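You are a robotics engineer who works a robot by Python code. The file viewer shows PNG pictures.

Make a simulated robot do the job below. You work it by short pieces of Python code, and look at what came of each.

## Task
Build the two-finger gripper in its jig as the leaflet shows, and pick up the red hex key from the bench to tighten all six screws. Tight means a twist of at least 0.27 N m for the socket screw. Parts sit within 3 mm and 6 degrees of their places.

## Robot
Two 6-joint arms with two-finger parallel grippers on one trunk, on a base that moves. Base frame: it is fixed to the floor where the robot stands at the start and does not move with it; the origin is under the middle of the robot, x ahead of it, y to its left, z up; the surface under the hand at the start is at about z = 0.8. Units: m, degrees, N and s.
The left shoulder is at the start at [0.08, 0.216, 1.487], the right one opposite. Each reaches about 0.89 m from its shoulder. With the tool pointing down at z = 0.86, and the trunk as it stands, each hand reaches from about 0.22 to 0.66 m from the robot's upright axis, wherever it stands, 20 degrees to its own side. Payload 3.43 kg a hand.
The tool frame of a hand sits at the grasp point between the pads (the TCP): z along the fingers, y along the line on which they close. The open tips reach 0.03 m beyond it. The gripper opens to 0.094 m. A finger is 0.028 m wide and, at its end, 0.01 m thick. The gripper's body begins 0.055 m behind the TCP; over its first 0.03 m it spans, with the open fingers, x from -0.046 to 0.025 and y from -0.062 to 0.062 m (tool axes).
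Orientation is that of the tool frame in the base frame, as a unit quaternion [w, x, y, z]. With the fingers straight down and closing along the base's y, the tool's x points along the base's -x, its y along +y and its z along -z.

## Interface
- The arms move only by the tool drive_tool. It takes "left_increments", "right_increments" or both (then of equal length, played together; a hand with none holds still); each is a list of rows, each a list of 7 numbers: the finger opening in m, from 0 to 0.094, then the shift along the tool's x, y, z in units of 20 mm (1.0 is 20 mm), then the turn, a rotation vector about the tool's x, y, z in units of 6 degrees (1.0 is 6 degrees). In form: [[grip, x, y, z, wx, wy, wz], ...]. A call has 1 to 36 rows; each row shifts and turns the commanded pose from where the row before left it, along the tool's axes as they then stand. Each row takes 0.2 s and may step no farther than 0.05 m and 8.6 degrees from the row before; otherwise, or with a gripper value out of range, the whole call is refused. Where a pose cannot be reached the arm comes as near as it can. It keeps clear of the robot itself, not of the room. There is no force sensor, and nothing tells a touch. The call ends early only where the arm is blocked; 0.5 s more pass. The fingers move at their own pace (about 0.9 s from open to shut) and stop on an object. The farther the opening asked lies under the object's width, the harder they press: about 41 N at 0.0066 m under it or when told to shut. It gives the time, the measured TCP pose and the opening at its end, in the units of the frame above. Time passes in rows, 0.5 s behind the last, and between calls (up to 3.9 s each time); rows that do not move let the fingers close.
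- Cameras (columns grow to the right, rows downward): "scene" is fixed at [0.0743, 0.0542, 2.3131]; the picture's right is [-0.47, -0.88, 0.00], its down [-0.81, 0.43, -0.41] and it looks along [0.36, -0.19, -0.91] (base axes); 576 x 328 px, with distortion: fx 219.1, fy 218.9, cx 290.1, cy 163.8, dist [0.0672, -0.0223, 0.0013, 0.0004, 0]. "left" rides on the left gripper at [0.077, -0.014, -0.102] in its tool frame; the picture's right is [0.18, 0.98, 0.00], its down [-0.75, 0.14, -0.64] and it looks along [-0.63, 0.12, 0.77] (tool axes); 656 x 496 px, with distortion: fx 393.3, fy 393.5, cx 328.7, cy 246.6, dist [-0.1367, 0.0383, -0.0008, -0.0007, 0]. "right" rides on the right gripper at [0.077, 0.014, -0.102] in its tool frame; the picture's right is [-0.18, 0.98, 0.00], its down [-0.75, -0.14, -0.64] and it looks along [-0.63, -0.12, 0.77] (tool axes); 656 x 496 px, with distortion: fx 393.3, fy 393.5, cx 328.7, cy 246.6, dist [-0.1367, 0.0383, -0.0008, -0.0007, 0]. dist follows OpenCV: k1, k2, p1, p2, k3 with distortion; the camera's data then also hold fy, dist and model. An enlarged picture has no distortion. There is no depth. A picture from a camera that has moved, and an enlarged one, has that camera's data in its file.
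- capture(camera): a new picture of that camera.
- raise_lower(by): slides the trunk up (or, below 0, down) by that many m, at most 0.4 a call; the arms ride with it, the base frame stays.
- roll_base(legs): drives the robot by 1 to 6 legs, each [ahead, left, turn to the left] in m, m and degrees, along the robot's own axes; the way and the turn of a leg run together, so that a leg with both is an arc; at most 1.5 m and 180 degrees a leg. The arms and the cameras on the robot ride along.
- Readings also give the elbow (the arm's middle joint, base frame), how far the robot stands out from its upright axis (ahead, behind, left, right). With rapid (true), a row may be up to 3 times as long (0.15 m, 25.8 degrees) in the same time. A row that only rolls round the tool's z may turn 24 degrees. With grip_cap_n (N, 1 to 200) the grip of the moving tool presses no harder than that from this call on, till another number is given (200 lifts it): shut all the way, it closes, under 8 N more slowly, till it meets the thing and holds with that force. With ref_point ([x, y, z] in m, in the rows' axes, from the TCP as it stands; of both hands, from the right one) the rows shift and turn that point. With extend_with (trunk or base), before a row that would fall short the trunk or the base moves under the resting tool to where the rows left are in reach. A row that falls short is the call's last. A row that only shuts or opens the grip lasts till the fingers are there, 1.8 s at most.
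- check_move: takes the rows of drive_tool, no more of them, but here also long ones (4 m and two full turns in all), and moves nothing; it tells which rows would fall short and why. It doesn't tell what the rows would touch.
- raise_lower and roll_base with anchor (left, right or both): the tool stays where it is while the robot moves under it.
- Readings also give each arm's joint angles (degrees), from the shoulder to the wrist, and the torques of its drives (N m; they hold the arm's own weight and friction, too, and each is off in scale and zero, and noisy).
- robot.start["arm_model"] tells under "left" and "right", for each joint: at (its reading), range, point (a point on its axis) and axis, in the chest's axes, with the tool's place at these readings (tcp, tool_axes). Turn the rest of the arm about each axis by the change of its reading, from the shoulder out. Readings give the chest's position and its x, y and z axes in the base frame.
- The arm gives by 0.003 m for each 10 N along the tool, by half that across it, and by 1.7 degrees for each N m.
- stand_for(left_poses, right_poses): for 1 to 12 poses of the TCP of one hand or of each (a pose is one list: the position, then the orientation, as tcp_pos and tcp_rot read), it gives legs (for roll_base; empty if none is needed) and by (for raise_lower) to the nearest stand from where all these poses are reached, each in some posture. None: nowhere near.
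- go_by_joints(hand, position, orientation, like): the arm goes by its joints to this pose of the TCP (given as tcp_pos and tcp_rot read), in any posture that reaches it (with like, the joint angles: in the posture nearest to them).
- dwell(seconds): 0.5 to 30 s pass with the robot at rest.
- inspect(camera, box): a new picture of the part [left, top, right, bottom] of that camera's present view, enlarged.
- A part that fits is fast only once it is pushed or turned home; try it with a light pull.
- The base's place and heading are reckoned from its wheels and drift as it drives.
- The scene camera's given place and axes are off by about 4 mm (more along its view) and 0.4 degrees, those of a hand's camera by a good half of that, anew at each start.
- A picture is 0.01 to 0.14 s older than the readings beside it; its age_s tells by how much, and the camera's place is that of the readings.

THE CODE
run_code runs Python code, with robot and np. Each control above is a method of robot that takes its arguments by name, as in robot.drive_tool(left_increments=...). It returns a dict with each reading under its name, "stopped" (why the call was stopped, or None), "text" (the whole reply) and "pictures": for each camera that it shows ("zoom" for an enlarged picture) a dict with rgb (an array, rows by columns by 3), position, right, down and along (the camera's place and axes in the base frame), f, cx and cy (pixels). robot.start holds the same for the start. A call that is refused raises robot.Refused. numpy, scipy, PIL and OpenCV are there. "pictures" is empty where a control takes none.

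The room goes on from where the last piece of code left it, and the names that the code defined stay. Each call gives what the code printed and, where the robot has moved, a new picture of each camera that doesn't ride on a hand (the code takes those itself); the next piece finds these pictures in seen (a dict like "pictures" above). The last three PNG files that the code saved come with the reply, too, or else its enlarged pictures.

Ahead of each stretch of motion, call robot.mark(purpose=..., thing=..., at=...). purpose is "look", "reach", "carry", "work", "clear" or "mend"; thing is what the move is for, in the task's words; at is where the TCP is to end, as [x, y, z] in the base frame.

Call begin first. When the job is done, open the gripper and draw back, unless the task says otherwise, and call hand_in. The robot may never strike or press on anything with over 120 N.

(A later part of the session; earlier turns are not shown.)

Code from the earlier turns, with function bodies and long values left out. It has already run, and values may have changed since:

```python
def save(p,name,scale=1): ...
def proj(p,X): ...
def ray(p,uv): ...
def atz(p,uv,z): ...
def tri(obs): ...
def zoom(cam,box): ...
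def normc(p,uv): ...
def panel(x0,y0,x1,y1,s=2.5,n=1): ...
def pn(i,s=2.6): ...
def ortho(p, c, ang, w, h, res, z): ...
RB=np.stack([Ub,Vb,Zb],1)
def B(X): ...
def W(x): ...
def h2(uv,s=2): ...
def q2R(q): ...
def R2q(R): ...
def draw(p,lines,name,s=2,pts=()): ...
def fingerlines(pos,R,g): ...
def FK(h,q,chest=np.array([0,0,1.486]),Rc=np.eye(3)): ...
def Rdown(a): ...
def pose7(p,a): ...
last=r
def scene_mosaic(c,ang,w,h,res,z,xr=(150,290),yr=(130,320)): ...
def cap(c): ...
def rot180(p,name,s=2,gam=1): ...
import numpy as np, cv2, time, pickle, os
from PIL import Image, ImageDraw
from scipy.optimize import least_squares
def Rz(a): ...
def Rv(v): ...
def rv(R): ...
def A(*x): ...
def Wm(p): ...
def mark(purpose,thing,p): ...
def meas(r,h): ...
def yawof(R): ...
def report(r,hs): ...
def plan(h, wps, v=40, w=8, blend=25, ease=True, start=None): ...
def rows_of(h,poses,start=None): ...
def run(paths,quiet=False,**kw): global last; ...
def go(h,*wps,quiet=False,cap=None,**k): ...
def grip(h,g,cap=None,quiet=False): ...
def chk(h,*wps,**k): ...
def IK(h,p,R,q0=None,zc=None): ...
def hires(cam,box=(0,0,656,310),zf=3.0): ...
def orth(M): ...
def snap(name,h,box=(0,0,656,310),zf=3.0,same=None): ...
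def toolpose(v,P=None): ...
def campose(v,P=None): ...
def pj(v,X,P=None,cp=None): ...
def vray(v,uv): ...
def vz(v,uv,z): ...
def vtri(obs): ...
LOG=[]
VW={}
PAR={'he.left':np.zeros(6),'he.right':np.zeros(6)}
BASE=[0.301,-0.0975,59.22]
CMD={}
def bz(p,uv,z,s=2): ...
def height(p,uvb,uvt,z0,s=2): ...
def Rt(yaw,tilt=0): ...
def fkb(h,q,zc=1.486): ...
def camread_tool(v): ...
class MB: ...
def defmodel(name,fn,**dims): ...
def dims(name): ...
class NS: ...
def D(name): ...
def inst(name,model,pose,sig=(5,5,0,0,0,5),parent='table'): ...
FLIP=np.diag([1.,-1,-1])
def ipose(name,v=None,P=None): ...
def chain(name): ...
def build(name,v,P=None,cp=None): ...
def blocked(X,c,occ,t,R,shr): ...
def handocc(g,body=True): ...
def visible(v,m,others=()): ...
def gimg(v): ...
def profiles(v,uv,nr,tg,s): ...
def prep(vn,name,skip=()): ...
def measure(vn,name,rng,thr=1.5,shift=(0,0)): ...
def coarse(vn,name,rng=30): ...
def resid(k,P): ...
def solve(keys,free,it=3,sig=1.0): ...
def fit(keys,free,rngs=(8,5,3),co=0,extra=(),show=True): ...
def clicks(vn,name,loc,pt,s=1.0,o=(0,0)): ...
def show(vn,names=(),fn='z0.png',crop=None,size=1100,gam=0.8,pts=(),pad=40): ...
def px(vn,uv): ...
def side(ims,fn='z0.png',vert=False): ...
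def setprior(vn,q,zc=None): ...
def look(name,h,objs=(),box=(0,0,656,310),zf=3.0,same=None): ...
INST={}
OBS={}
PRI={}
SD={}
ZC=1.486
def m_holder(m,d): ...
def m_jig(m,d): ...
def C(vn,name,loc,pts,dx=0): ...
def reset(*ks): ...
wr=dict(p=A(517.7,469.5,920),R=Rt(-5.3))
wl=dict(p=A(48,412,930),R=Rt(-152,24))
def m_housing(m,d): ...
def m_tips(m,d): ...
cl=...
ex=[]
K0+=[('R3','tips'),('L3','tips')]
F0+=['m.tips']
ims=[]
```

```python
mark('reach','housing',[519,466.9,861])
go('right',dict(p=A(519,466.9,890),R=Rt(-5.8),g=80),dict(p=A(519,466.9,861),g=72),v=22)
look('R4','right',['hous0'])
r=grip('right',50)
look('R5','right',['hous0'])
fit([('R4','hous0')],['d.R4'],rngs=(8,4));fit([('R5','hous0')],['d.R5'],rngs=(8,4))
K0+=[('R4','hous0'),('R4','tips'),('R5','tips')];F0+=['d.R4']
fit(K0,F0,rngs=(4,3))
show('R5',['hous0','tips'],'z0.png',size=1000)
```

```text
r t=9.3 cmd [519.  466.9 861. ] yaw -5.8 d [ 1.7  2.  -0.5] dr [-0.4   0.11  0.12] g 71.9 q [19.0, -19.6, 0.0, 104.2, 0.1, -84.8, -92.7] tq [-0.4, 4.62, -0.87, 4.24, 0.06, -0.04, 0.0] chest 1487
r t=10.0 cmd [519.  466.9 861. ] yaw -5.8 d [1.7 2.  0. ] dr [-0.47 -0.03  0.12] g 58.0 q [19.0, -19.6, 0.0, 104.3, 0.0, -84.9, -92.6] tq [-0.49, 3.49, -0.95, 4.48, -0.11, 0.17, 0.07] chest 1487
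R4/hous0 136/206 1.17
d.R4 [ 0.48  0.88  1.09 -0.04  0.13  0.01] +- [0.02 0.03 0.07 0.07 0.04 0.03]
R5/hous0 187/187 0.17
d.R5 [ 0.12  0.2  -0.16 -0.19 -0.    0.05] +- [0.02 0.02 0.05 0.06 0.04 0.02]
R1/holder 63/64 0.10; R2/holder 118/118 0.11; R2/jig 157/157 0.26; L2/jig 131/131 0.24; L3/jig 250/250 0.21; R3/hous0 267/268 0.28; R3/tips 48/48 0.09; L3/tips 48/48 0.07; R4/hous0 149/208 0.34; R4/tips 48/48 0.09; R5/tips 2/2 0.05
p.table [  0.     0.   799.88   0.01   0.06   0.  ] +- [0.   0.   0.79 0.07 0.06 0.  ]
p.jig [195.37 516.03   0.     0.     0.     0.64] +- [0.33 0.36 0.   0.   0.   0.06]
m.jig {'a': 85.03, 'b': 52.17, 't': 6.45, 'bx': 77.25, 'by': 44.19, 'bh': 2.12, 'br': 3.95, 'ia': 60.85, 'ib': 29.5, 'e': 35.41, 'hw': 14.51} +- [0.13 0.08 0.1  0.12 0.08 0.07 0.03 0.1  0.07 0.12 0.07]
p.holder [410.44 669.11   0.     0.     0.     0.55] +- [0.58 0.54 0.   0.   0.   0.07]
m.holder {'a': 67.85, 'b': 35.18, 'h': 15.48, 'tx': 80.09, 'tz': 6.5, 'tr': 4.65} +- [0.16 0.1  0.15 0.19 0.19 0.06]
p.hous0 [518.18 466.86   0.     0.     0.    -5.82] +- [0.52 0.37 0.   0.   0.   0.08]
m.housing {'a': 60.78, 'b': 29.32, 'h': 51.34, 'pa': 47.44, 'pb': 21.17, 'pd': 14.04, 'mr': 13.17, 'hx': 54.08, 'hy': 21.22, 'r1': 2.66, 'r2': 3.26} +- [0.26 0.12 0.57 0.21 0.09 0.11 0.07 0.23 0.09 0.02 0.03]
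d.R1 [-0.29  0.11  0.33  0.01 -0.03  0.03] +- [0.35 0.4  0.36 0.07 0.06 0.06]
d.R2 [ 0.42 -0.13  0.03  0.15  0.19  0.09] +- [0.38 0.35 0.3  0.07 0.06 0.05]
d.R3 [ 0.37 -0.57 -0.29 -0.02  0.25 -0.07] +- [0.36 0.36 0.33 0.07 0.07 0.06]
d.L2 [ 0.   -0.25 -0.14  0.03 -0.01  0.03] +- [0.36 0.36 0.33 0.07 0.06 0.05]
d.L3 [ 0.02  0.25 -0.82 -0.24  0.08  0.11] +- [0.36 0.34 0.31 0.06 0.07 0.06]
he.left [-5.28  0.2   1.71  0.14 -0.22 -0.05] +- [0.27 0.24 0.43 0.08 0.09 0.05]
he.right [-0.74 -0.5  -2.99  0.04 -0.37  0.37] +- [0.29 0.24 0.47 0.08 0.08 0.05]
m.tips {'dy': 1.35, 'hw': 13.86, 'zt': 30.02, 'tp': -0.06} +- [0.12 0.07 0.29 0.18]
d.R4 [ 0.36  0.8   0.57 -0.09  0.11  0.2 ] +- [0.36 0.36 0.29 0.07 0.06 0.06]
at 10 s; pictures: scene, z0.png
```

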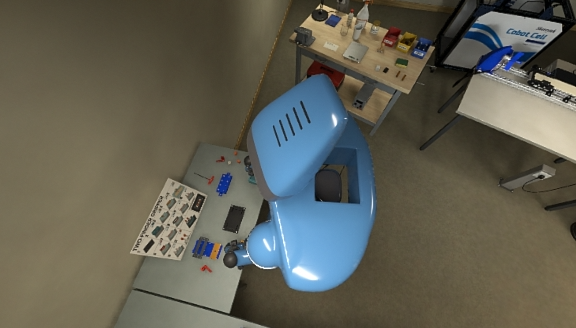

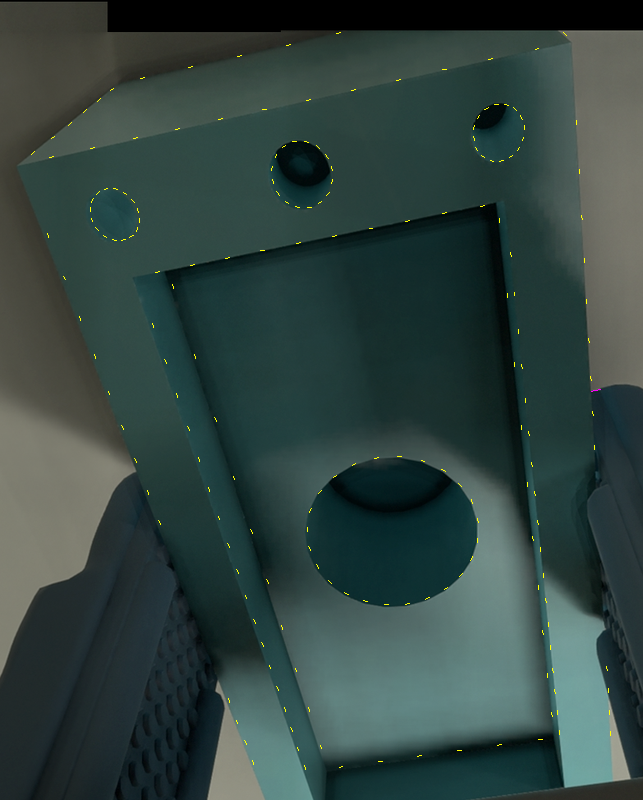

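```python
reset('d.R4');fit([('R4','hous0')],['d.R4'],rngs=(12,8,4),co=25)
K0.remove(('R5','tips'))
fit(K0,F0,rngs=(4,3,3))
def attach(new,old,vn,sig=(2,2,2,2,2,2)):
    v=VW[vn];t,R=ipose(old,v);p,Q=toolpose(v);Q=Q@FLIP;x=Q.T@(t-p);Rr=Q.T@R
    yaw=yawof(Rr);tl=rv(Rr@Rz(-yaw));inst(new,INST[old][0],(*x,tl[0],tl[1],yaw),sig,'hand')
fit([('R5','hous0')],['d.R5'],rngs=(8,4))
attach('housH','hous0','R5');VW['R5']['objs']=['housH']
fit([('R5','housH')],['p.housH'],rngs=(4,3))
```

```text
R4/hous0 204/204 0.54
d.R4 [ 0.05  1.51 -1.25 -0.21  0.02  0.21] +- [0.02 0.02 0.05 0.06 0.03 0.02]
R1/holder 63/64 0.13; R2/holder 119/119 0.12; R2/jig 157/157 0.26; L2/jig 132/132 0.23; L3/jig 250/250 0.21; R3/hous0 266/268 0.13; R3/tips 48/48 0.07; L3/tips 48/48 0.06; R4/hous0 205/205 0.15; R4/tips 48/48 0.09
p.table [  0.     0.   800.     0.04   0.03   0.  ] +- [0.   0.   0.79 0.06 0.06 0.  ]
p.jig [195.31 515.97   0.     0.     0.     0.64] +- [0.33 0.36 0.   0.   0.   0.06]
m.jig {'a': 84.94, 'b': 52.09, 't': 6.43, 'bx': 77.17, 'by': 44.12, 'bh': 2.12, 'br': 3.94, 'ia': 60.78, 'ib': 29.45, 'e': 35.39, 'hw': 14.48} +- [0.13 0.08 0.1  0.12 0.08 0.07 0.03 0.1  0.07 0.12 0.07]
p.holder [409.9  668.69   0.     0.     0.     0.56] +- [0.57 0.54 0.   0.   0.   0.07]
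m.holder {'a': 67.64, 'b': 35.05, 'h': 15.48, 'tx': 79.86, 'tz': 6.5, 'tr': 4.64} +- [0.16 0.09 0.15 0.19 0.19 0.06]
p.hous0 [518.43 466.52   0.     0.     0.    -5.81] +- [0.52 0.37 0.   0.   0.   0.07]
m.housing {'a': 60.54, 'b': 29.26, 'h': 51.56, 'pa': 47.4, 'pb': 21.2, 'pd': 14.12, 'mr': 13.17, 'hx': 53.98, 'hy': 21.22, 'r1': 2.7, 'r2': 3.28} +- [0.26 0.12 0.56 0.21 0.09 0.09 0.06 0.23 0.09 0.02 0.02]
d.R1 [-0.21 -0.01  0.34  0.   -0.04  0.02] +- [0.36 0.4  0.36 0.07 0.06 0.06]
d.R2 [ 0.2  -0.04  0.14  0.18  0.2   0.08] +- [0.39 0.35 0.3  0.07 0.06 0.05]
d.R3 [ 0.51 -0.89  0.47 -0.01  0.26 -0.08] +- [0.36 0.36 0.33 0.07 0.07 0.06]
d.L2 [ 0.08 -0.28 -0.13  0.03 -0.03  0.03] +- [0.36 0.36 0.33 0.07 0.06 0.05]
d.L3 [ 0.08  0.33 -0.71 -0.23  0.08  0.11] +- [0.36 0.34 0.31 0.06 0.07 0.06]
he.left [-5.25  0.26  1.91  0.16 -0.27 -0.05] +- [0.27 0.24 0.43 0.08 0.09 0.05]
he.right [-0.99 -0.7  -2.94 -0.02 -0.29  0.35] +- [0.29 0.24 0.47 0.07 0.08 0.05]
m.tips {'dy': 1.3, 'hw': 13.84, 'zt': 30.03, 'tp': -0.06} +- [0.12 0.07 0.29 0.18]
d.R4 [ 0.21  1.12 -0.43 -0.16  0.08  0.21] +- [0.36 0.36 0.28 0.07 0.06 0.06]
R5/hous0 193/193 0.14
d.R5 [ 0.11 -0.36 -0.03 -0.18  0.03  0.02] +- [0.02 0.02 0.05 0.06 0.03 0.02]
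R5/housH 193/193 0.13
p.housH [ -0.67   0.13 -60.91   0.24   0.03  -0.02] +- [0.04 0.08 0.05 0.1  0.04 0.02]
at 10 s; pictures: none, as the robot has not moved
```

```python
def handfor(held,pos,yaw,tilt=(0,0)):
    # tool pose that puts the held part's origin at pos with this yaw
    x=PAR['p.'+held];Rh=Rv([x[3],x[4],0])@Rz(x[5]);Ro=Rv([*tilt,0])@Rz(yaw);H=Ro@Rh.T
    return dict(p=A(*pos)-H@x[:3],R=H@FLIP)
def jp(x,y,z,name='jig'):
    t,R=ipose(name);return t+R@A(x,y,z)
w=handfor('housH',jp(0,0,26),PAR['p.jig'][5]);print(w['p'])
mark('carry','housing',w['p']-A(0,0,20))
go('right',dict(p=A(517,467,905)),dict(p=w['p']+A(25,-3,25),R=w['R']),dict(**w,v=20))
look('R6','right',['housH','jig']);look('L4','left',['jig'],box=(220,110,460,290),zf=4,same='L3')
inst('hous1','housing',(0,0,26,0,0,0),(3,3,3,1,1,1),'jig');VW['L4']['objs']=['jig','hous1']
side([show('R6',['housH','jig'],None,size=900),show('L4',['hous1','jig'],None,size=800)])
for n in('R3','R4'): print(n,PRI['d.'+n][0]/A(.6,.6,.6,.85,.85,.85),PAR['d.'+n])
```

```text
[195.9637 516.0906 887.147 ]
r t=12.9 cmd [196.  516.1 887.1] yaw 0.7 d [ 0.7  1.2 -0.1] dr [-0.27  0.08 -0.02] g 58.0 q [-36.0, 7.2, 0.0, 82.4, 0.4, -90.0, -43.9] tq [-0.47, 14.29, -0.68, 5.83, 0.15, -0.09, -0.07] chest 1487
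R3 [ 0.9544 -0.6581  0.4958  0.0434  0.2022 -0.0613] [ 0.5103 -0.8897  0.4681 -0.0101  0.2559 -0.0832]
R4 [ 0.2665  0.9957 -0.3298 -0.1681  0.1329  0.2127] [ 0.2148  1.1221 -0.4335 -0.1621  0.0817  0.2116]
at 13 s; pictures: scene, z0.png
```

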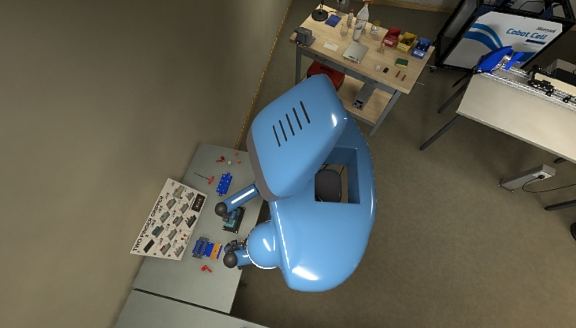

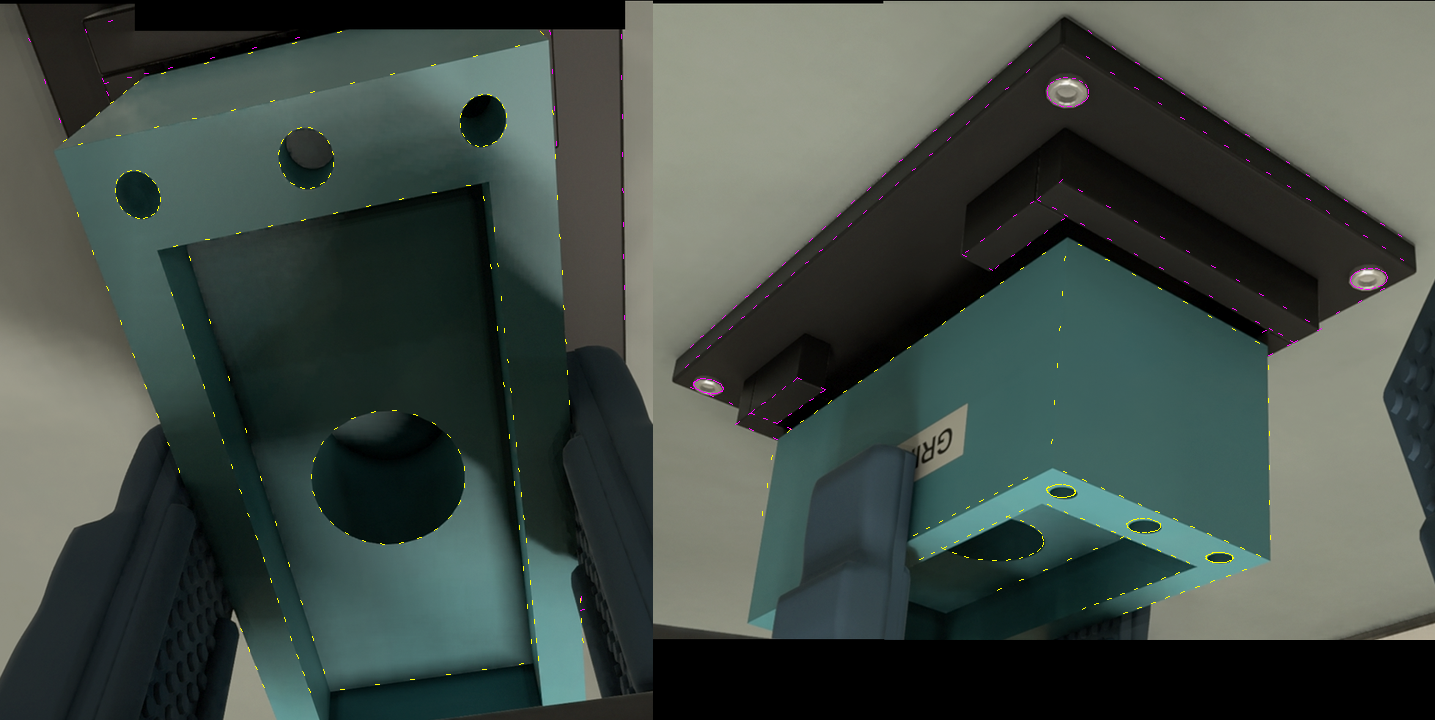

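```python
src=r'''
def ipose(name,v=None,P=None):
    P=P or PAR;x=P['p.'+name];R=Rv([x[3],x[4],0])@Rz(x[5]);par=INST[name][1]
    if par is None: return x[:3],R
    if par=='hand':
        vv=VW[v['holder']] if (v is not None and 'holder' in v and INST[name][0]!='tips') else v
        t,Q=toolpose(vv,P);Q=Q@FLIP
    else: t,Q=ipose(par,v,P)
    return t+Q@x[:3],Q@R
def chain(name,v=None):
    par=INST[name][1]
    if par=='hand' and v is not None and 'holder' in v: return ['p.'+name,'d.'+VW[v['holder']]['key']]
    return ['p.'+name]+([] if par in(None,'hand') else chain(par,v))
def setprior(vn,q,zc=None):
    v=VW[vn];p,R=fkb(v['h'],q,zc or ZC);d=np.r_[.85*(p-v['cmd'][0]),.9*rv(R@v['cmd'][1].T)]
    PAR['d.'+vn]=d.copy();PRI['d.'+vn]=(d,A(.4,.4,.35,.06,.06,.06));v['q']=q
def rel(a,b,vn=None):
    v=VW[vn] if vn else None;t,R=ipose(a,v);t2,R2=ipose(b,v);Rr=R2.T@R;y=yawof(Rr)
    return np.r_[R2.T@(t-t2),rv(Rr@Rz(-y))[:2],y]
'''
open('/workdir/lib2.py','a').write(src);exec(src)
import inspect as _i
s2=open('/workdir/lib2.py').read().replace("+chain(nm)\n","+chain(nm,v)\n");open('/workdir/lib2.py','w').write(s2);exec(s2)
for n in('R1','R2','R3','R4','R5','R6','L1','L2','L3'):
    d=PRI['d.'+n][0]/A(.6,.6,.6,.85,.85,.85)*A(.85,.85,.85,.9,.9,.9);PRI['d.'+n]=(d,A(.4,.4,.35,.06,.06,.06))
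VW['L4']['holder']='R6';VW['L4']['objs']=['jig','housH']
KK=[('R6','housH'),('R6','jig'),('L4','housH'),('L4','jig')]
fit(KK,['p.housH','d.R6'],rngs=(6,4),show=False)
fit(K0+KK,F0+['p.housH','d.R6'],rngs=(4,3,3))
print('rel',rel('housH','jig','R6'))
```

```text
R1/holder 62/64 0.11; R2/holder 119/119 0.12; R2/jig 157/157 0.35; L2/jig 132/132 0.32; L3/jig 249/250 0.40; R3/hous0 266/268 0.15; R3/tips 48/48 0.09; L3/tips 48/48 0.05; R4/hous0 205/205 0.14; R4/tips 48/48 0.10; R6/housH 192/193 0.11; R6/jig 26/30 0.24; L4/housH 157/164 0.32; L4/jig 196/197 0.41
p.table [  0.     0.   799.81   0.07   0.09   0.  ] +- [0.   0.   0.65 0.06 0.04 0.  ]
p.jig [195.2  515.93   0.     0.     0.     0.69] +- [0.23 0.24 0.   0.   0.   0.05]
m.jig {'a': 84.95, 'b': 52.1, 't': 6.48, 'bx': 77.18, 'by': 44.12, 'bh': 2.14, 'br': 3.94, 'ia': 60.73, 'ib': 29.49, 'e': 35.37, 'hw': 14.48} +- [0.1  0.06 0.06 0.1  0.06 0.06 0.02 0.08 0.05 0.1  0.06]
p.holder [409.78 668.9    0.     0.     0.     0.6 ] +- [0.42 0.36 0.   0.   0.   0.06]
m.holder {'a': 67.7, 'b': 35.08, 'h': 15.48, 'tx': 79.91, 'tz': 6.5, 'tr': 4.64} +- [0.12 0.08 0.15 0.15 0.18 0.05]
p.hous0 [518.55 466.6    0.     0.     0.    -5.79] +- [0.33 0.29 0.   0.   0.   0.06]
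m.housing {'a': 60.54, 'b': 29.25, 'h': 52.32, 'pa': 47.4, 'pb': 21.2, 'pd': 14.13, 'mr': 13.17, 'hx': 53.98, 'hy': 21.2, 'r1': 2.69, 'r2': 3.29} +- [0.08 0.04 0.11 0.07 0.03 0.05 0.02 0.08 0.03 0.01 0.01]
d.R1 [-0.2   0.08  0.27  0.   -0.01  0.03] +- [0.29 0.32 0.32 0.06 0.05 0.05]
d.R2 [ 0.15 -0.15  0.07  0.2   0.2   0.11] +- [0.27 0.26 0.22 0.05 0.05 0.04]
d.R3 [ 0.69 -0.86  0.65  0.02  0.26 -0.08] +- [0.29 0.29 0.22 0.05 0.05 0.04]
d.L2 [ 0.21 -0.35 -0.15  0.03 -0.04  0.03] +- [0.29 0.29 0.29 0.05 0.05 0.04]
d.L3 [ 0.05  0.27 -0.74 -0.23  0.1   0.12] +- [0.29 0.25 0.24 0.05 0.05 0.05]
he.left [-5.27  0.1   1.85  0.1  -0.25 -0.07] +- [0.23 0.18 0.39 0.06 0.07 0.04]
he.right [-0.86 -0.76 -2.96 -0.04 -0.33  0.34] +- [0.23 0.2  0.42 0.06 0.06 0.04]
m.tips {'dy': 1.32, 'hw': 13.85, 'zt': 30.03, 'tp': -0.07} +- [0.1  0.06 0.29 0.18]
d.R4 [ 0.34  1.17 -0.28 -0.15  0.1   0.21] +- [0.29 0.29 0.23 0.05 0.04 0.04]
p.housH [ -0.59   0.11 -61.63   0.21  -0.02  -0.01] +- [0.17 0.06 0.38 0.08 0.06 0.04]
d.R6 [ 0.33  0.78 -0.27 -0.31 -0.   -0.06] +- [0.26 0.23 0.19 0.05 0.05 0.04]
rel [ 0.4996  0.4799 25.1068 -0.4159 -0.1348 -0.0944]
at 13 s; pictures: none, as the robot has not moved
```

```python
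def correct(h,held,vn,pos,yaw,ref='jig',gain=1.0,rot=1.0,pivot=(0,0,0)):
    # new command so that held part's origin goes to pos/yaw in ref's frame
    t,R=ipose(held,VW[vn]);tr,Rr=ipose(ref);Rt_=Rr@Rz(yaw);dR=Rv(rot*rv(Rt_@R.T));pv=t+R@A(*pivot);tg=tr+Rr@A(*pos)+Rt_@A(*pivot)
    p,Q=VW[vn]['cmds'][h]
    return dict(p=pv+dR@(p-pv)+(tg-pv)*A(gain,gain,1),R=dR@Q)
w=correct('right','housH','R6',(0,0,21.8),0,rot=0.8);print(w['p'])
go('right',dict(**w,n=2))
def both(nr,nl,objs,boxr=(150,0,510,310),boxl=(220,110,460,290),holder='right',samel=None,zf=3,zfl=4):
    oh='left' if holder=='right' else 'right'
    look(nr,holder,objs,box=boxr,zf=zf);look(nl,oh,objs,box=boxl,zf=zfl,same=samel);VW[nl]['holder']=nr
    return [(n,o) for n in(nr,nl) for o in objs]
KK=both('R7','L5',['housH','jig'],samel='L3')
fit(KK,['d.R7','p.housH'],rngs=(6,4,3));print('rel',rel('housH','jig','R7'))
```

```text
[195.5861 515.2512 883.8371]
r t=13.7 cmd [195.6 515.3 883.8] yaw 0.7 d [ 0.1  2.3 -0.2] dr [-0.06  0.17 -0.2 ] g 58.0 q [-36.4, 7.0, 0.0, 82.1, 0.1, -89.0, -43.5] tq [-0.82, 14.41, -0.9, 5.36, 0.11, -0.08, 0.02] chest 1487
R7/housH 191/192 0.11; R7/jig 22/26 0.31; L5/housH 164/168 0.33; L5/jig 194/195 0.46
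d.R7 [-0.3   0.32 -0.35 -0.07  0.07 -0.09] +- [0.07 0.06 0.06 0.04 0.04 0.04]
p.housH [ -0.57   0.07 -61.6    0.15  -0.02  -0.01] +- [0.03 0.05 0.05 0.06 0.03 0.02]
rel [-0.7034 -0.2488 21.7454  0.0957  0.0446 -0.0508]
at 14 s; pictures: scene, 244_zoom.png, 245_zoom.png, 246_zoom.png
```

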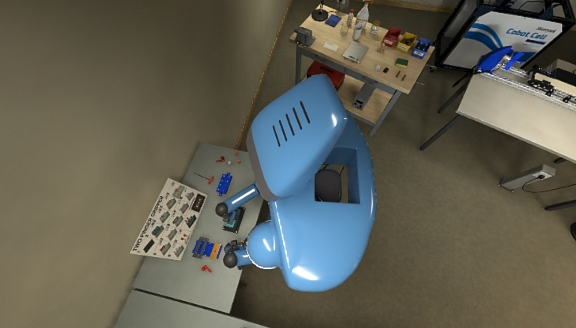

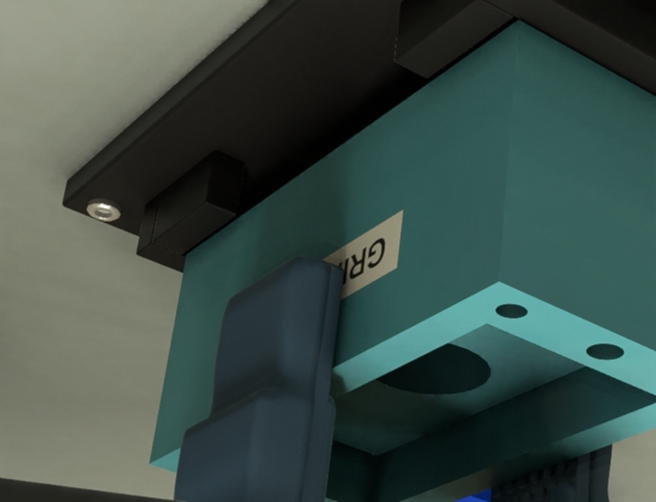

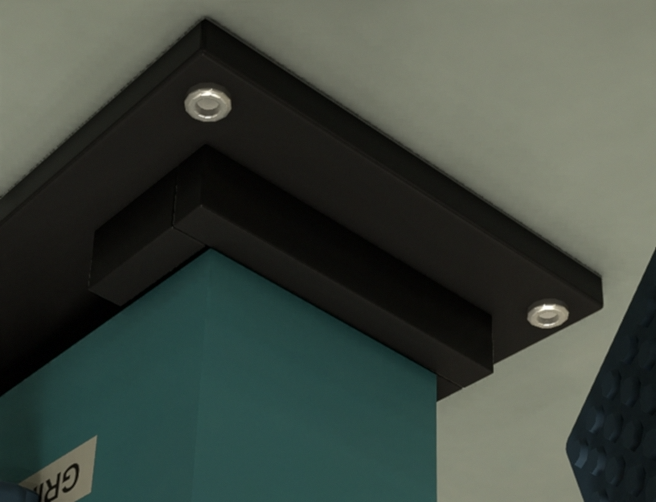

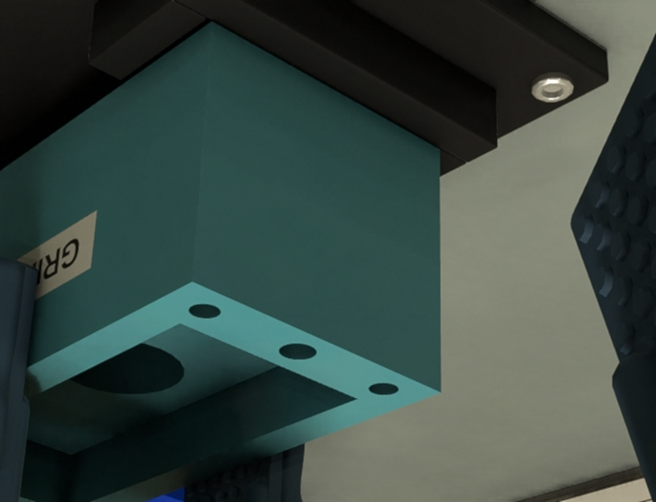

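```python
def blank(): Image.new('RGB',(8,8)).save('z0.png')
def IKf(h,p,R,q0,zc=None):
    c=np.array([BASE[0],BASE[1],zc or ZC]);Rc=Rz(BASE[2]);pw=W(np.asarray(p)/1000);Rw=RB@R;ix=[0,1,3,4,5,6]
    def f(x):
        q=np.zeros(7);q[ix]=x;a,b,_=FK(h,q,c,Rc);return np.r_[(a-pw)*1000,rv(b@Rw.T)*3]
    q=np.zeros(7);q[ix]=least_squares(f,np.array(q0,float)[ix]).x;return q
prev={}
for h,cm,ms,q,tq,ch,t in LOG:
    qi=IKf(h,*cm,q);ix=[0,1,3,4,5,6]
    print(h[0],t,'err',np.round((q-qi)[ix],2),'move',np.round((qi-prev.get(h,qi))[ix],1),'tq',np.array(tq)[ix]);prev[h]=qi
look('R7b','right',['housH','jig'],box=(150,0,510,310));look('L5b','left',['housH','jig'],box=(220,110,460,290),zf=4,same='L3');VW['L5b']['holder']='R7b'
fit([('R7b','jig'),('L5b','housH'),('R7b','housH')],['d.R7b'],rngs=(6,4,3));print('rel',rel('housH','jig','R7b'),VW['R7b']['read'][0]-VW['R7']['read'][0]);blank()
```

```text
r 5.0 err [ 0.01 -0.19  0.28  0.1   0.23 -0.13] move [0. 0. 0. 0. 0. 0.] tq [-0.23 13.29  4.03  0.07 -0.22  0.05]
l 5.0 err [-0.05 -0.05 -0.02  0.04  0.07  0.09] move [0. 0. 0. 0. 0. 0.] tq [0.52 5.84 6.76 0.13 0.01 0.07]
r 7.3 err [ 0.45 -0.09  0.16  0.21 -0.05 -0.37] move [ 40.9 -26.7  13.3  -0.   13.4 -80.6] tq [-0.23  2.92  4.53  0.06 -0.04  0.  ]
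l 7.3 err [-0.14  0.1  -0.15 -0.21 -0.02  0.3 ] move [ -0.7  -8.   -4.5  15.9   8.4 -34. ] tq [ 0.01  2.68  6.82  0.4   0.   -0.02]
r 9.3 err [ 0.13  0.27 -0.26  0.11 -0.2  -0.35] move [  0.4   0.7 -11.2  -0.   10.5   0.1] tq [-0.4   4.62  4.24  0.06 -0.04  0.  ]
r 10.0 err [ 0.13  0.27 -0.16  0.01 -0.3  -0.25] move [-0.  0.  0.  0.  0.  0.] tq [-0.49  3.49  4.48 -0.11  0.17  0.07]
r 12.9 err [ 0.24  0.15 -0.19  0.24 -0.16 -0.2 ] move [-55.1  26.9 -21.9   0.2  -5.2  48.6] tq [-0.47 14.29  5.83  0.15 -0.09 -0.07]
r 13.7 err [ 0.05  0.11 -0.09  0.1  -0.02  0.07] move [-0.2 -0.2 -0.4 -0.2  0.9  0.1] tq [-0.82 14.41  5.36  0.11 -0.08  0.02]
R7b/jig 23/26 0.37; L5b/housH 165/168 0.35; R7b/housH 192/192 0.13
d.R7b [-0.34  0.3  -0.33 -0.07  0.08 -0.08] +- [0.06 0.05 0.05 0.04 0.04 0.03]
rel [-0.7453 -0.2628 21.7608  0.0992  0.0528 -0.039 ] [0. 0. 0.]
at 14 s; pictures: z0.png
```

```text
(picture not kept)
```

```python
w=correct('right','housH','R7',(0,0,21.8),0,rot=0.5,gain=0.85)
go('right',dict(**w,n=2),dict(p=w['p']-A(0,0,4),n=3),blend=5,ease=False)
KK=both('R8','L6',['housH','jig'],samel='L3')
fit(KK,['d.R8','p.housH'],rngs=(6,4,3));x=rel('housH','jig','R8');print('rel',x)
if x[2]<18.8:
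    go('right',dict(p=CMD['right'][0]-A(0,0,x[2]-6.48+0.8)),v=4)
    KK=both('R9','L7',['housH','jig'],samel='L3')
    fit(KK,['d.R9','p.housH'],rngs=(6,4,3));print('rel',rel('housH','jig','R9'))
    show('L7',['housH','jig'],size=800)
else: show('L6',['housH','jig'],size=800)
```

```text
r t=15.0 cmd [196.2 515.5 879.9] yaw 0.8 d [0.1 2.  0.5] dr [-0.16  0.26 -0.23] g 58.0 q [-36.2, 7.0, 0.0, 81.4, 0.2, -88.2, -43.7] tq [-1.12, 13.94, -0.89, 5.45, 0.03, -0.01, 0.04] chest 1487
R8/housH 188/188 0.16; R8/jig 30/31 0.62; L6/housH 156/158 0.45; L6/jig 183/184 0.52
d.R8 [-0.06 -0.05 -0.5   0.04  0.27  0.01] +- [0.04 0.05 0.06 0.04 0.04 0.03]
p.housH [ -0.56  -0.   -61.56   0.08  -0.02   0.  ] +- [0.04 0.05 0.05 0.06 0.04 0.02]
rel [-0.0614 -0.3569 17.6906  0.0974  0.217   0.0862]
r t=16.4 cmd [196.2 515.5 867.9] yaw 0.8 d [-0.5  1.6  1.2] dr [-0.23  0.11 -0.23] g 58.0 q [-36.3, 7.4, 0.0, 78.8, 0.1, -86.3, -43.6] tq [-0.57, 14.05, -0.55, 4.3, 0.21, 0.17, -0.11] chest 1487
R9/housH 186/186 0.14; R9/jig 32/37 0.41; L7/housH 160/162 0.33; L7/jig 187/188 0.35
d.R9 [-0.02  0.29  0.65 -0.18 -0.06 -0.14] +- [0.09 0.06 0.06 0.04 0.04 0.04]
p.housH [ -0.61   0.09 -61.59   0.18   0.01  -0.  ] +- [0.04 0.05 0.05 0.06 0.04 0.02]
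rel [ 0.3075 -0.1803  6.7971 -0.0376 -0.0831 -0.0672]
at 16 s; pictures: scene, z0.png
```

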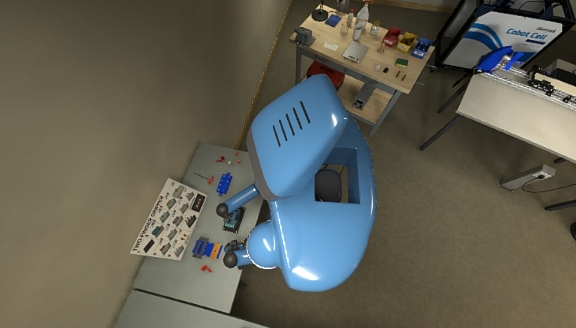

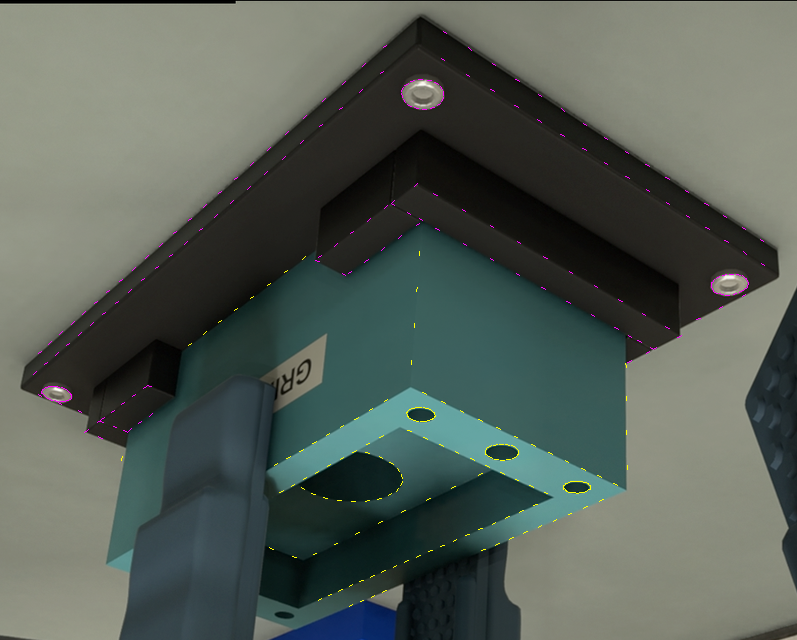

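```python
wr=dict(p=A(345,545,935),R=Rt(22,24))
mark('clear','housing',wr['p'])
grip('right',76,quiet=True)
go('right',dict(p=CMD['right'][0]+A(0,0,48),g=90),dict(p=A(270,530,935),R=Rt(10,10),g=94),wr)
inst('hous','housing',(0.2,-0.1,6.5,0,0,0),(.5,.5,.3,.05,.05,.3),'jig')
look('R10','right',['hous','jig']);look('L8','left',['hous','jig'],box=(220,110,460,290),zf=4,same='L3')
fit([('R10','hous'),('R10','jig')],['d.R10'],rngs=(8,5,3),co=20)
fit([('L8','hous')],['p.hous'],rngs=(5,3))
def m_motor(m,d):
    m.cur='top';m.circ(0,0,d.h,d.r,32);m.cur='body';m.sil(0,0,d.r,0,d.h,8);m.cur='bot';m.circ(0,0,0,d.r,24);m.ocyl(0,0,d.r,0,d.h)
    m.cur='shaft';m.cyl(0,0,d.rs,d.h,d.h+d.hs,12,6,bottom=False)
defmodel('motor',m_motor,r=(12.5,1),h=(33,4),rs=(2.7,.6),hs=(14,3))
inst('mot0','motor',(66,412,0,0,0,0),(5,5,0,0,0,0))
side([show('R10',['hous','jig'],None,size=700),show('L2',['mot0'],None,size=450,pad=60),show('L3',['mot0'],None,size=550,pad=60)])
```

```text
r t=19.5 cmd [345. 545. 935.] yaw 22.0 d [2.4 1.3 1.5] dr [0.31 0.21 0.23] g 93.4 q [-0.3, -3.3, 0.0, 100.1, 24.1, -100.5, -97.7] tq [-1.31, 10.37, -0.64, 4.63, 0.38, -0.1, -0.01] chest 1487
R10/hous 283/286 0.75; R10/jig 194/195 1.05
d.R10 [-0.13 -1.01 -0.29  0.3   0.32  0.23] +- [0.08 0.09 0.11 0.03 0.03 0.02]
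L8/hous 225/227 0.30
p.hous [ 0.61  0.61  6.27 -0.03 -0.01  0.03] +- [0.19 0.14 0.11 0.04 0.03 0.05]
at 19 s; pictures: scene, z0.png
```

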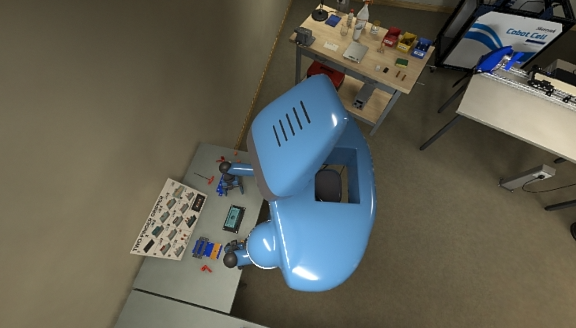

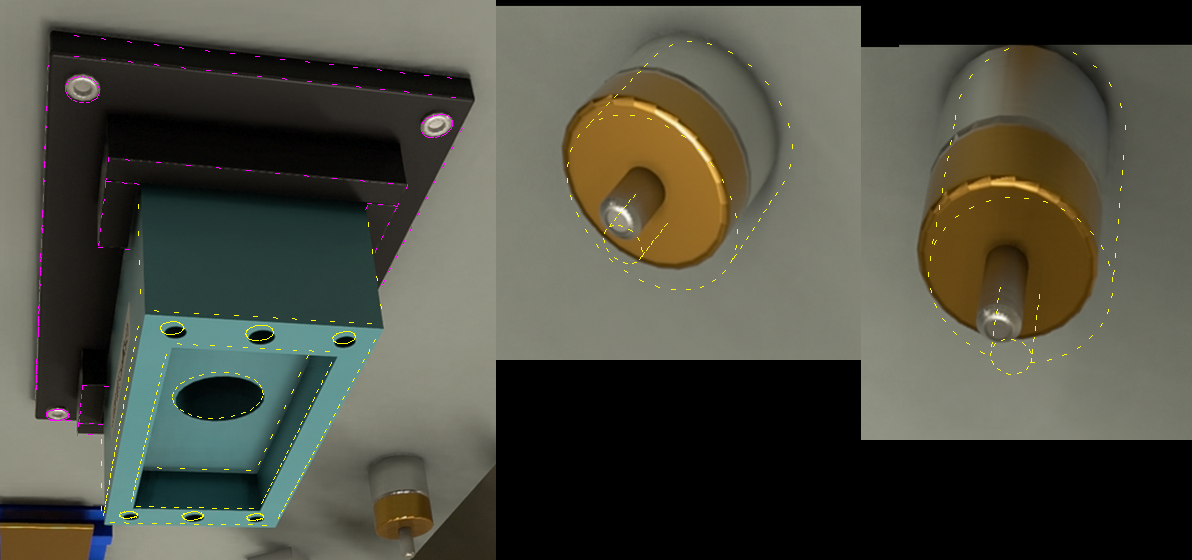

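```python
def ownpose(vn,q=None):
    v=VW[vn];old=v['key'];v['key']=vn
    if q is not None: setprior(vn,q)
    else: PAR['d.'+vn]=PAR['d.'+old].copy();PRI['d.'+vn]=(PRI['d.'+old][0].copy(),PRI['d.'+old][1].copy())
print(last['left_joint angles'])
ownpose('L8',last['left_joint angles']);ownpose('L4',last['left_joint angles'])
reset('p.hous','d.R10')
fit([('L8','jig')],['d.L8'],rngs=(6,4,3));fit([('L8','hous')],['p.hous'],rngs=(5,3))
PRI['d.R10']=(PRI['d.R10'][0],PRI['d.R10'][1]*3)
fit([('R10','hous')],['d.R10'],rngs=(12,8,5,3),co=20)
PRI['d.R10']=(PRI['d.R10'][0],PRI['d.R10'][1]/3);print(PRI['d.R10'][0])
K0+=[('R6','housH'),('R6','jig'),('L4','housH'),('L4','jig'),('L8','hous'),('L8','jig'),('R10','hous'),('R10','jig')];F0+=['p.housH','d.R6','d.L4','d.L8','d.R10','p.hous']
fit(K0,F0,rngs=(4,3,3))
print(vtri([(VW['L2'],px('L2',(620-496,217))),(VW['L3'],px('L3',(998-861,325)))]))
print(vtri([(VW['L2'],px('L2',(646-496,183))),(VW['L3'],px('L3',(1008-861,260)))]))
show('R10',['hous','jig'],size=800)
```

```text
[12.3, -20.5, 0.0, 114.1, 23.7, -91.4, -83.7]
L8/jig 194/194 0.25
d.L8 [ 0.29  0.22 -0.67 -0.23  0.13  0.14] +- [0.1  0.13 0.16 0.04 0.03 0.03]
L8/hous 225/227 0.31
p.hous [ 0.76  0.63  6.27 -0.03 -0.    0.04] +- [0.19 0.14 0.1  0.04 0.03 0.05]
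R10/hous 276/277 0.34
d.R10 [2.59 0.28 0.65 0.37 0.25 0.32] +- [0.21 0.16 0.24 0.09 0.04 0.04]
[ 0.1046 -1.0053  0.8661  0.2662  0.207   0.2935]
R1/holder 62/64 0.13; R2/holder 119/119 0.15; R2/jig 157/157 0.45; L2/jig 130/131 0.28; L3/jig 249/249 0.22; R3/hous0 267/268 0.15; R3/tips 48/48 0.08; L3/tips 48/48 0.10; R4/hous0 199/199 0.18; R4/tips 48/48 0.08; R6/housH 192/193 0.18; R6/jig 26/30 0.47; L4/housH 156/163 0.26; L4/jig 196/197 0.29; L8/hous 227/229 0.28; L8/jig 195/195 0.27; R10/hous 285/286 0.33; R10/jig 193/203 0.56
p.table [  0.     0.   800.15   0.04   0.05   0.  ] +- [0.   0.   0.52 0.05 0.03 0.  ]
p.jig [194.93 515.82   0.     0.     0.     0.67] +- [0.18 0.18 0.   0.   0.   0.04]
m.jig {'a': 84.8, 'b': 52.09, 't': 6.46, 'bx': 77.05, 'by': 44.14, 'bh': 2.21, 'br': 3.94, 'ia': 60.62, 'ib': 29.56, 'e': 35.24, 'hw': 14.58} +- [0.09 0.05 0.05 0.08 0.05 0.05 0.02 0.07 0.04 0.09 0.05]
p.holder [409.3  668.74   0.     0.     0.     0.6 ] +- [0.36 0.3  0.   0.   0.   0.05]
m.holder {'a': 67.66, 'b': 35.06, 'h': 15.49, 'tx': 79.87, 'tz': 6.5, 'tr': 4.64} +- [0.11 0.07 0.15 0.14 0.18 0.06]
p.hous0 [518.77 466.52   0.     0.     0.    -5.79] +- [0.32 0.29 0.   0.   0.   0.06]
m.housing {'a': 60.41, 'b': 29.19, 'h': 52.33, 'pa': 47.3, 'pb': 21.15, 'pd': 14.08, 'mr': 13.13, 'hx': 53.87, 'hy': 21.15, 'r1': 2.67, 'r2': 3.26} +- [0.07 0.03 0.1  0.06 0.03 0.04 0.02 0.06 0.03 0.01 0.01]
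d.R1 [-0.41  0.03  0.16 -0.    0.02  0.03] +- [0.28 0.31 0.32 0.06 0.05 0.05]
d.R2 [-0.37 -0.26 -0.    0.22  0.17  0.12] +- [0.23 0.24 0.2  0.05 0.05 0.04]
d.R3 [ 0.69 -0.86  0.63  0.01  0.26 -0.08] +- [0.28 0.29 0.21 0.05 0.05 0.04]
d.L2 [ 0.18 -0.33 -0.12  0.03 -0.05  0.05] +- [0.26 0.26 0.27 0.05 0.04 0.04]
d.L3 [ 0.11  0.12 -0.64 -0.23  0.09  0.13] +- [0.22 0.21 0.22 0.04 0.04 0.04]
he.left [-5.25  0.08  1.74  0.08 -0.25 -0.04] +- [0.19 0.15 0.36 0.05 0.05 0.04]
he.right [-0.84 -0.76 -3.08 -0.05 -0.33  0.34] +- [0.2  0.16 0.38 0.05 0.05 0.03]
m.tips {'dy': 1.33, 'hw': 13.86, 'zt': 29.95, 'tp': -0.04} +- [0.09 0.06 0.29 0.19]
d.R4 [ 0.35  1.17 -0.14 -0.16  0.09  0.21] +- [0.28 0.29 0.21 0.05 0.04 0.04]
p.housH [ -0.42   0.12 -61.3    0.27  -0.02  -0.  ] +- [0.14 0.06 0.3  0.08 0.05 0.04]
d.R6 [-0.15  0.74 -0.41 -0.33 -0.02 -0.05] +- [0.2  0.17 0.16 0.05 0.05 0.04]
d.L4 [ 0.04  0.21 -0.66 -0.25  0.11  0.18] +- [0.21 0.2  0.2  0.04 0.04 0.04]
d.L8 [ 0.09  0.05 -0.6  -0.21  0.1   0.15] +- [0.21 0.2  0.2  0.04 0.04 0.04]
d.R10 [ 0.89 -0.75  0.94  0.26  0.26  0.27] +- [0.27 0.24 0.2  0.05 0.04 0.04]
p.hous [-0.01 -0.15  6.85 -0.04  0.03  0.01] +- [0.07 0.05 0.1  0.04 0.03 0.04]
(array([ 66.8947, 409.6787, 842.2981]), [array([-0.2, -0. ]), array([ 0.2, -0.1])])
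(array([ 67.0142, 409.7206, 829.3284]), [array([1.1, 0.2]), array([-1.1,  0.5])])
at 19 s; pictures: z0.png
```

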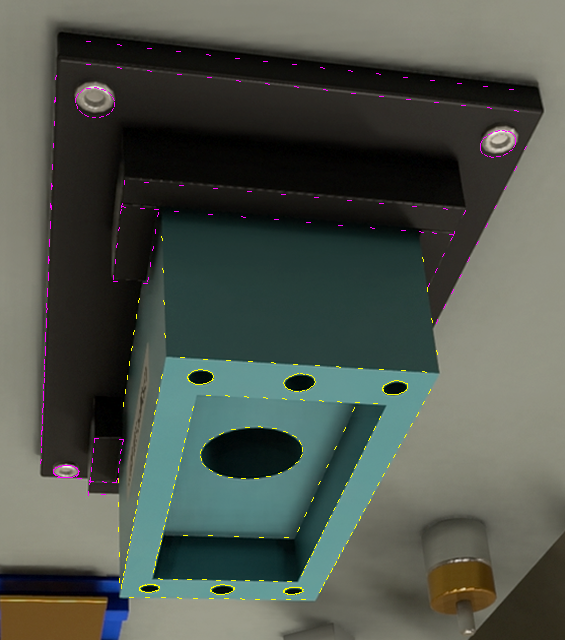

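```python
PAR['m.jig'][[0,1,3,4,7,8]]=[85.45,52.25,77.6,44.3,61.0,29.8];PAR['p.jig'][0]+=0.5;PAR['p.hous'][0]-=0.3
PRI['m.jig']=(PAR['m.jig'].copy(),A(.1,.1,.5,.05,.05,.5,.2,.05,.05,.3,.5))
for n in('R2','L2','L3','L4','L8','R10','R6'): VW[n]['skip']={'jig':('wall',)}
PRI['p.hous']=(A(0,0,6.5,0,0,0),A(.4,.4,.3,.03,.03,.3))
fit([('R10','jig')],['d.R10'],rngs=(8,5),co=12,show=False)
fit(K0,F0,rngs=(8,5,3,3))
PAR['p.mot0'][:2]=[67,409.7];PAR['m.motor'][:]=[12.5,29.2,2.7,13]
VW['R10']['objs']+=['mot0']
KM=[('L2','mot0'),('L3','mot0'),('R10','mot0')]
fit(KM,['p.mot0','m.motor'],rngs=(8,5,3))
side([show('R10',['hous','jig','mot0'],None,size=700),show('L2',['mot0'],None,size=450,pad=60),show('L3',['mot0'],None,size=550,pad=60)])
```

```text
R1/holder 62/64 0.14; R2/holder 119/119 0.12; R2/jig 89/89 0.10; L2/jig 108/108 0.19; L3/jig 145/145 0.20; R3/hous0 266/268 0.15; R3/tips 48/48 0.08; L3/tips 48/48 0.07; R4/hous0 199/199 0.17; R4/tips 48/48 0.10; R6/housH 186/187 0.16; R6/jig 12/13 0.17; L4/housH 156/163 0.24; L4/jig 134/134 0.21; L8/hous 225/227 0.25; L8/jig 134/134 0.20; R10/hous 289/289 0.30; R10/jig 141/141 0.23
p.table [  0.     0.   799.63   0.05  -0.01   0.  ] +- [0.   0.   0.52 0.05 0.04 0.  ]
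p.jig [195.89 515.95   0.     0.     0.     0.64] +- [0.18 0.18 0.   0.   0.   0.04]
m.jig {'a': 85.4, 'b': 52.2, 't': 6.54, 'bx': 77.55, 'by': 44.26, 'bh': 2.14, 'br': 3.97, 'ia': 61.0, 'ib': 29.8, 'e': 35.24, 'hw': 14.58} +- [0.05 0.03 0.05 0.04 0.03 0.05 0.02 0.05 0.05 0.3  0.5 ]
p.holder [410.48 668.98   0.     0.     0.     0.57] +- [0.31 0.29 0.   0.   0.   0.05]
m.holder {'a': 67.74, 'b': 35.11, 'h': 15.51, 'tx': 79.97, 'tz': 6.52, 'tr': 4.65} +- [0.1  0.07 0.14 0.13 0.18 0.05]
p.hous0 [519.   466.48   0.     0.     0.    -5.81] +- [0.32 0.29 0.   0.   0.   0.06]
m.housing {'a': 60.38, 'b': 29.19, 'h': 52.5, 'pa': 47.28, 'pb': 21.15, 'pd': 14.07, 'mr': 13.12, 'hx': 53.85, 'hy': 21.15, 'r1': 2.67, 'r2': 3.27} +- [0.05 0.02 0.08 0.04 0.02 0.04 0.02 0.05 0.02 0.01 0.01]
d.R1 [-0.07  0.31  0.37  0.02 -0.03  0.03] +- [0.26 0.29 0.31 0.06 0.05 0.05]
d.R2 [0.52 0.04 0.05 0.19 0.22 0.11] +- [0.21 0.24 0.2  0.05 0.05 0.04]
d.R3 [ 0.65 -0.88  0.45  0.01  0.25 -0.08] +- [0.28 0.29 0.21 0.05 0.05 0.04]
d.L2 [-0.28 -0.33 -0.16 -0.   -0.05  0.05] +- [0.22 0.26 0.27 0.05 0.04 0.04]
d.L3 [-0.05  0.02 -0.64 -0.23  0.07  0.14] +- [0.22 0.21 0.23 0.05 0.04 0.04]
he.left [-4.99  0.42  1.42  0.21 -0.3  -0.01] +- [0.17 0.15 0.3  0.05 0.05 0.04]
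he.right [-0.84 -0.58 -3.47  0.01 -0.27  0.36] +- [0.18 0.16 0.32 0.05 0.05 0.03]
m.tips {'dy': 1.41, 'hw': 13.88, 'zt': 29.85, 'tp': -0.07} +- [0.08 0.06 0.28 0.18]
d.R4 [ 0.38  1.19 -0.29 -0.16  0.09  0.21] +- [0.28 0.29 0.21 0.05 0.04 0.04]
p.housH [ -0.2    0.05 -61.11   0.24  -0.09  -0.02] +- [0.14 0.06 0.3  0.08 0.05 0.04]
d.R6 [-0.36  0.65 -0.53 -0.29  0.01 -0.02] +- [0.22 0.18 0.16 0.05 0.05 0.05]
d.L4 [-0.19  0.08 -0.6  -0.25  0.09  0.19] +- [0.21 0.2  0.21 0.04 0.04 0.04]
d.L8 [-0.02 -0.04 -0.51 -0.23  0.1   0.18] +- [0.21 0.2  0.21 0.04 0.04 0.04]
d.R10 [ 0.82 -0.93  1.03  0.29  0.21  0.26] +- [0.26 0.24 0.19 0.04 0.04 0.04]
p.hous [-0.56 -0.15  7.04 -0.01 -0.01  0.01] +- [0.07 0.05 0.09 0.03 0.02 0.04]
L2/mot0 83/84 0.56; L3/mot0 78/81 0.55; R10/mot0 51/51 0.47
p.mot0 [ 67.65 409.95   0.     0.     0.     0.  ] +- [0.05 0.03 0.   0.   0.   0.  ]
m.motor {'r': 12.34, 'h': 28.76, 'rs': 3.01, 'hs': 12.18} +- [0.02 0.08 0.02 0.11]
at 19 s; pictures: z0.png
```

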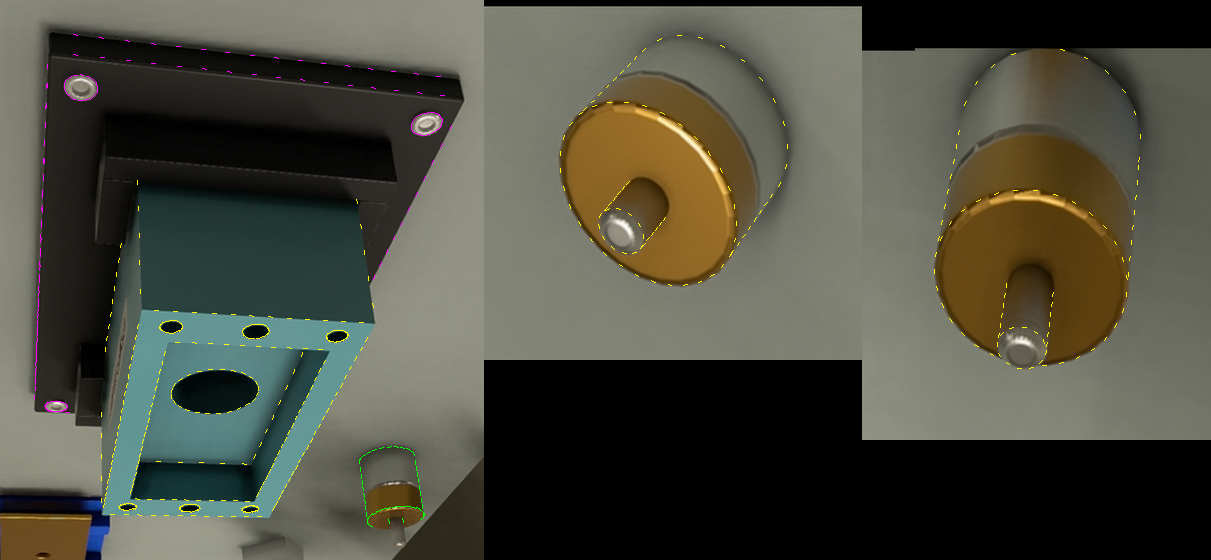

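```python
PAR['m.motor'][:]=[12.4,29.0,3.0,12.4]
def freeze(*ks):
    for k in ks: PRI[k]=(PAR[k].copy(),np.where(PRI[k][1]>0,np.maximum(SD.get(k,PRI[k][1]),0.01),0))
pm=ipose('mot0')[0];print(pm)
g=A(pm[0],pm[1],860.0)
mark('reach','motor',g)
go('left',dict(p=g+A(0,0,28),R=Rt(-120),g=26),dict(p=g,g=22,v=14))
look('L9','left',['mot0'],box=(200,60,460,260),zf=4)
fit([('L9','mot0')],['d.L9'],rngs=(10,6,3));fit([('L9','tips')],['d.L9'],rngs=(6,3))
print(rel('mot0','tips','L9'))
show('L9',['mot0','tips'],size=700)
```

```text
[ 67.6489 409.9455 799.9657]
l t=21.8 cmd [ 67.6 409.9 860. ] yaw -120.0 d [ 1.2  1.1 -0.7] dr [-0.03  0.32  0.03] g 22.8 q [-12.0, -16.6, 0.0, 101.7, -0.2, -85.0, -28.7] tq [0.61, 3.75, 0.01, 6.75, -0.01, -0.14, -0.04] chest 1487
L9/mot0 63/64 0.44
d.L9 [ 0.15 -0.18 -1.24  0.11  0.16  0.01] +- [0.04 0.09 0.16 0.05 0.05 0.06]
L9/tips 26/48 0.54
d.L9 [ 0.48  0.25 -0.53  0.1   0.17  0.01] +- [0.4  0.4  0.35 0.06 0.06 0.06]
[  0.4602  -0.0796 -59.5036   0.1853   0.043  119.9933]
at 22 s; pictures: scene, z0.png
```

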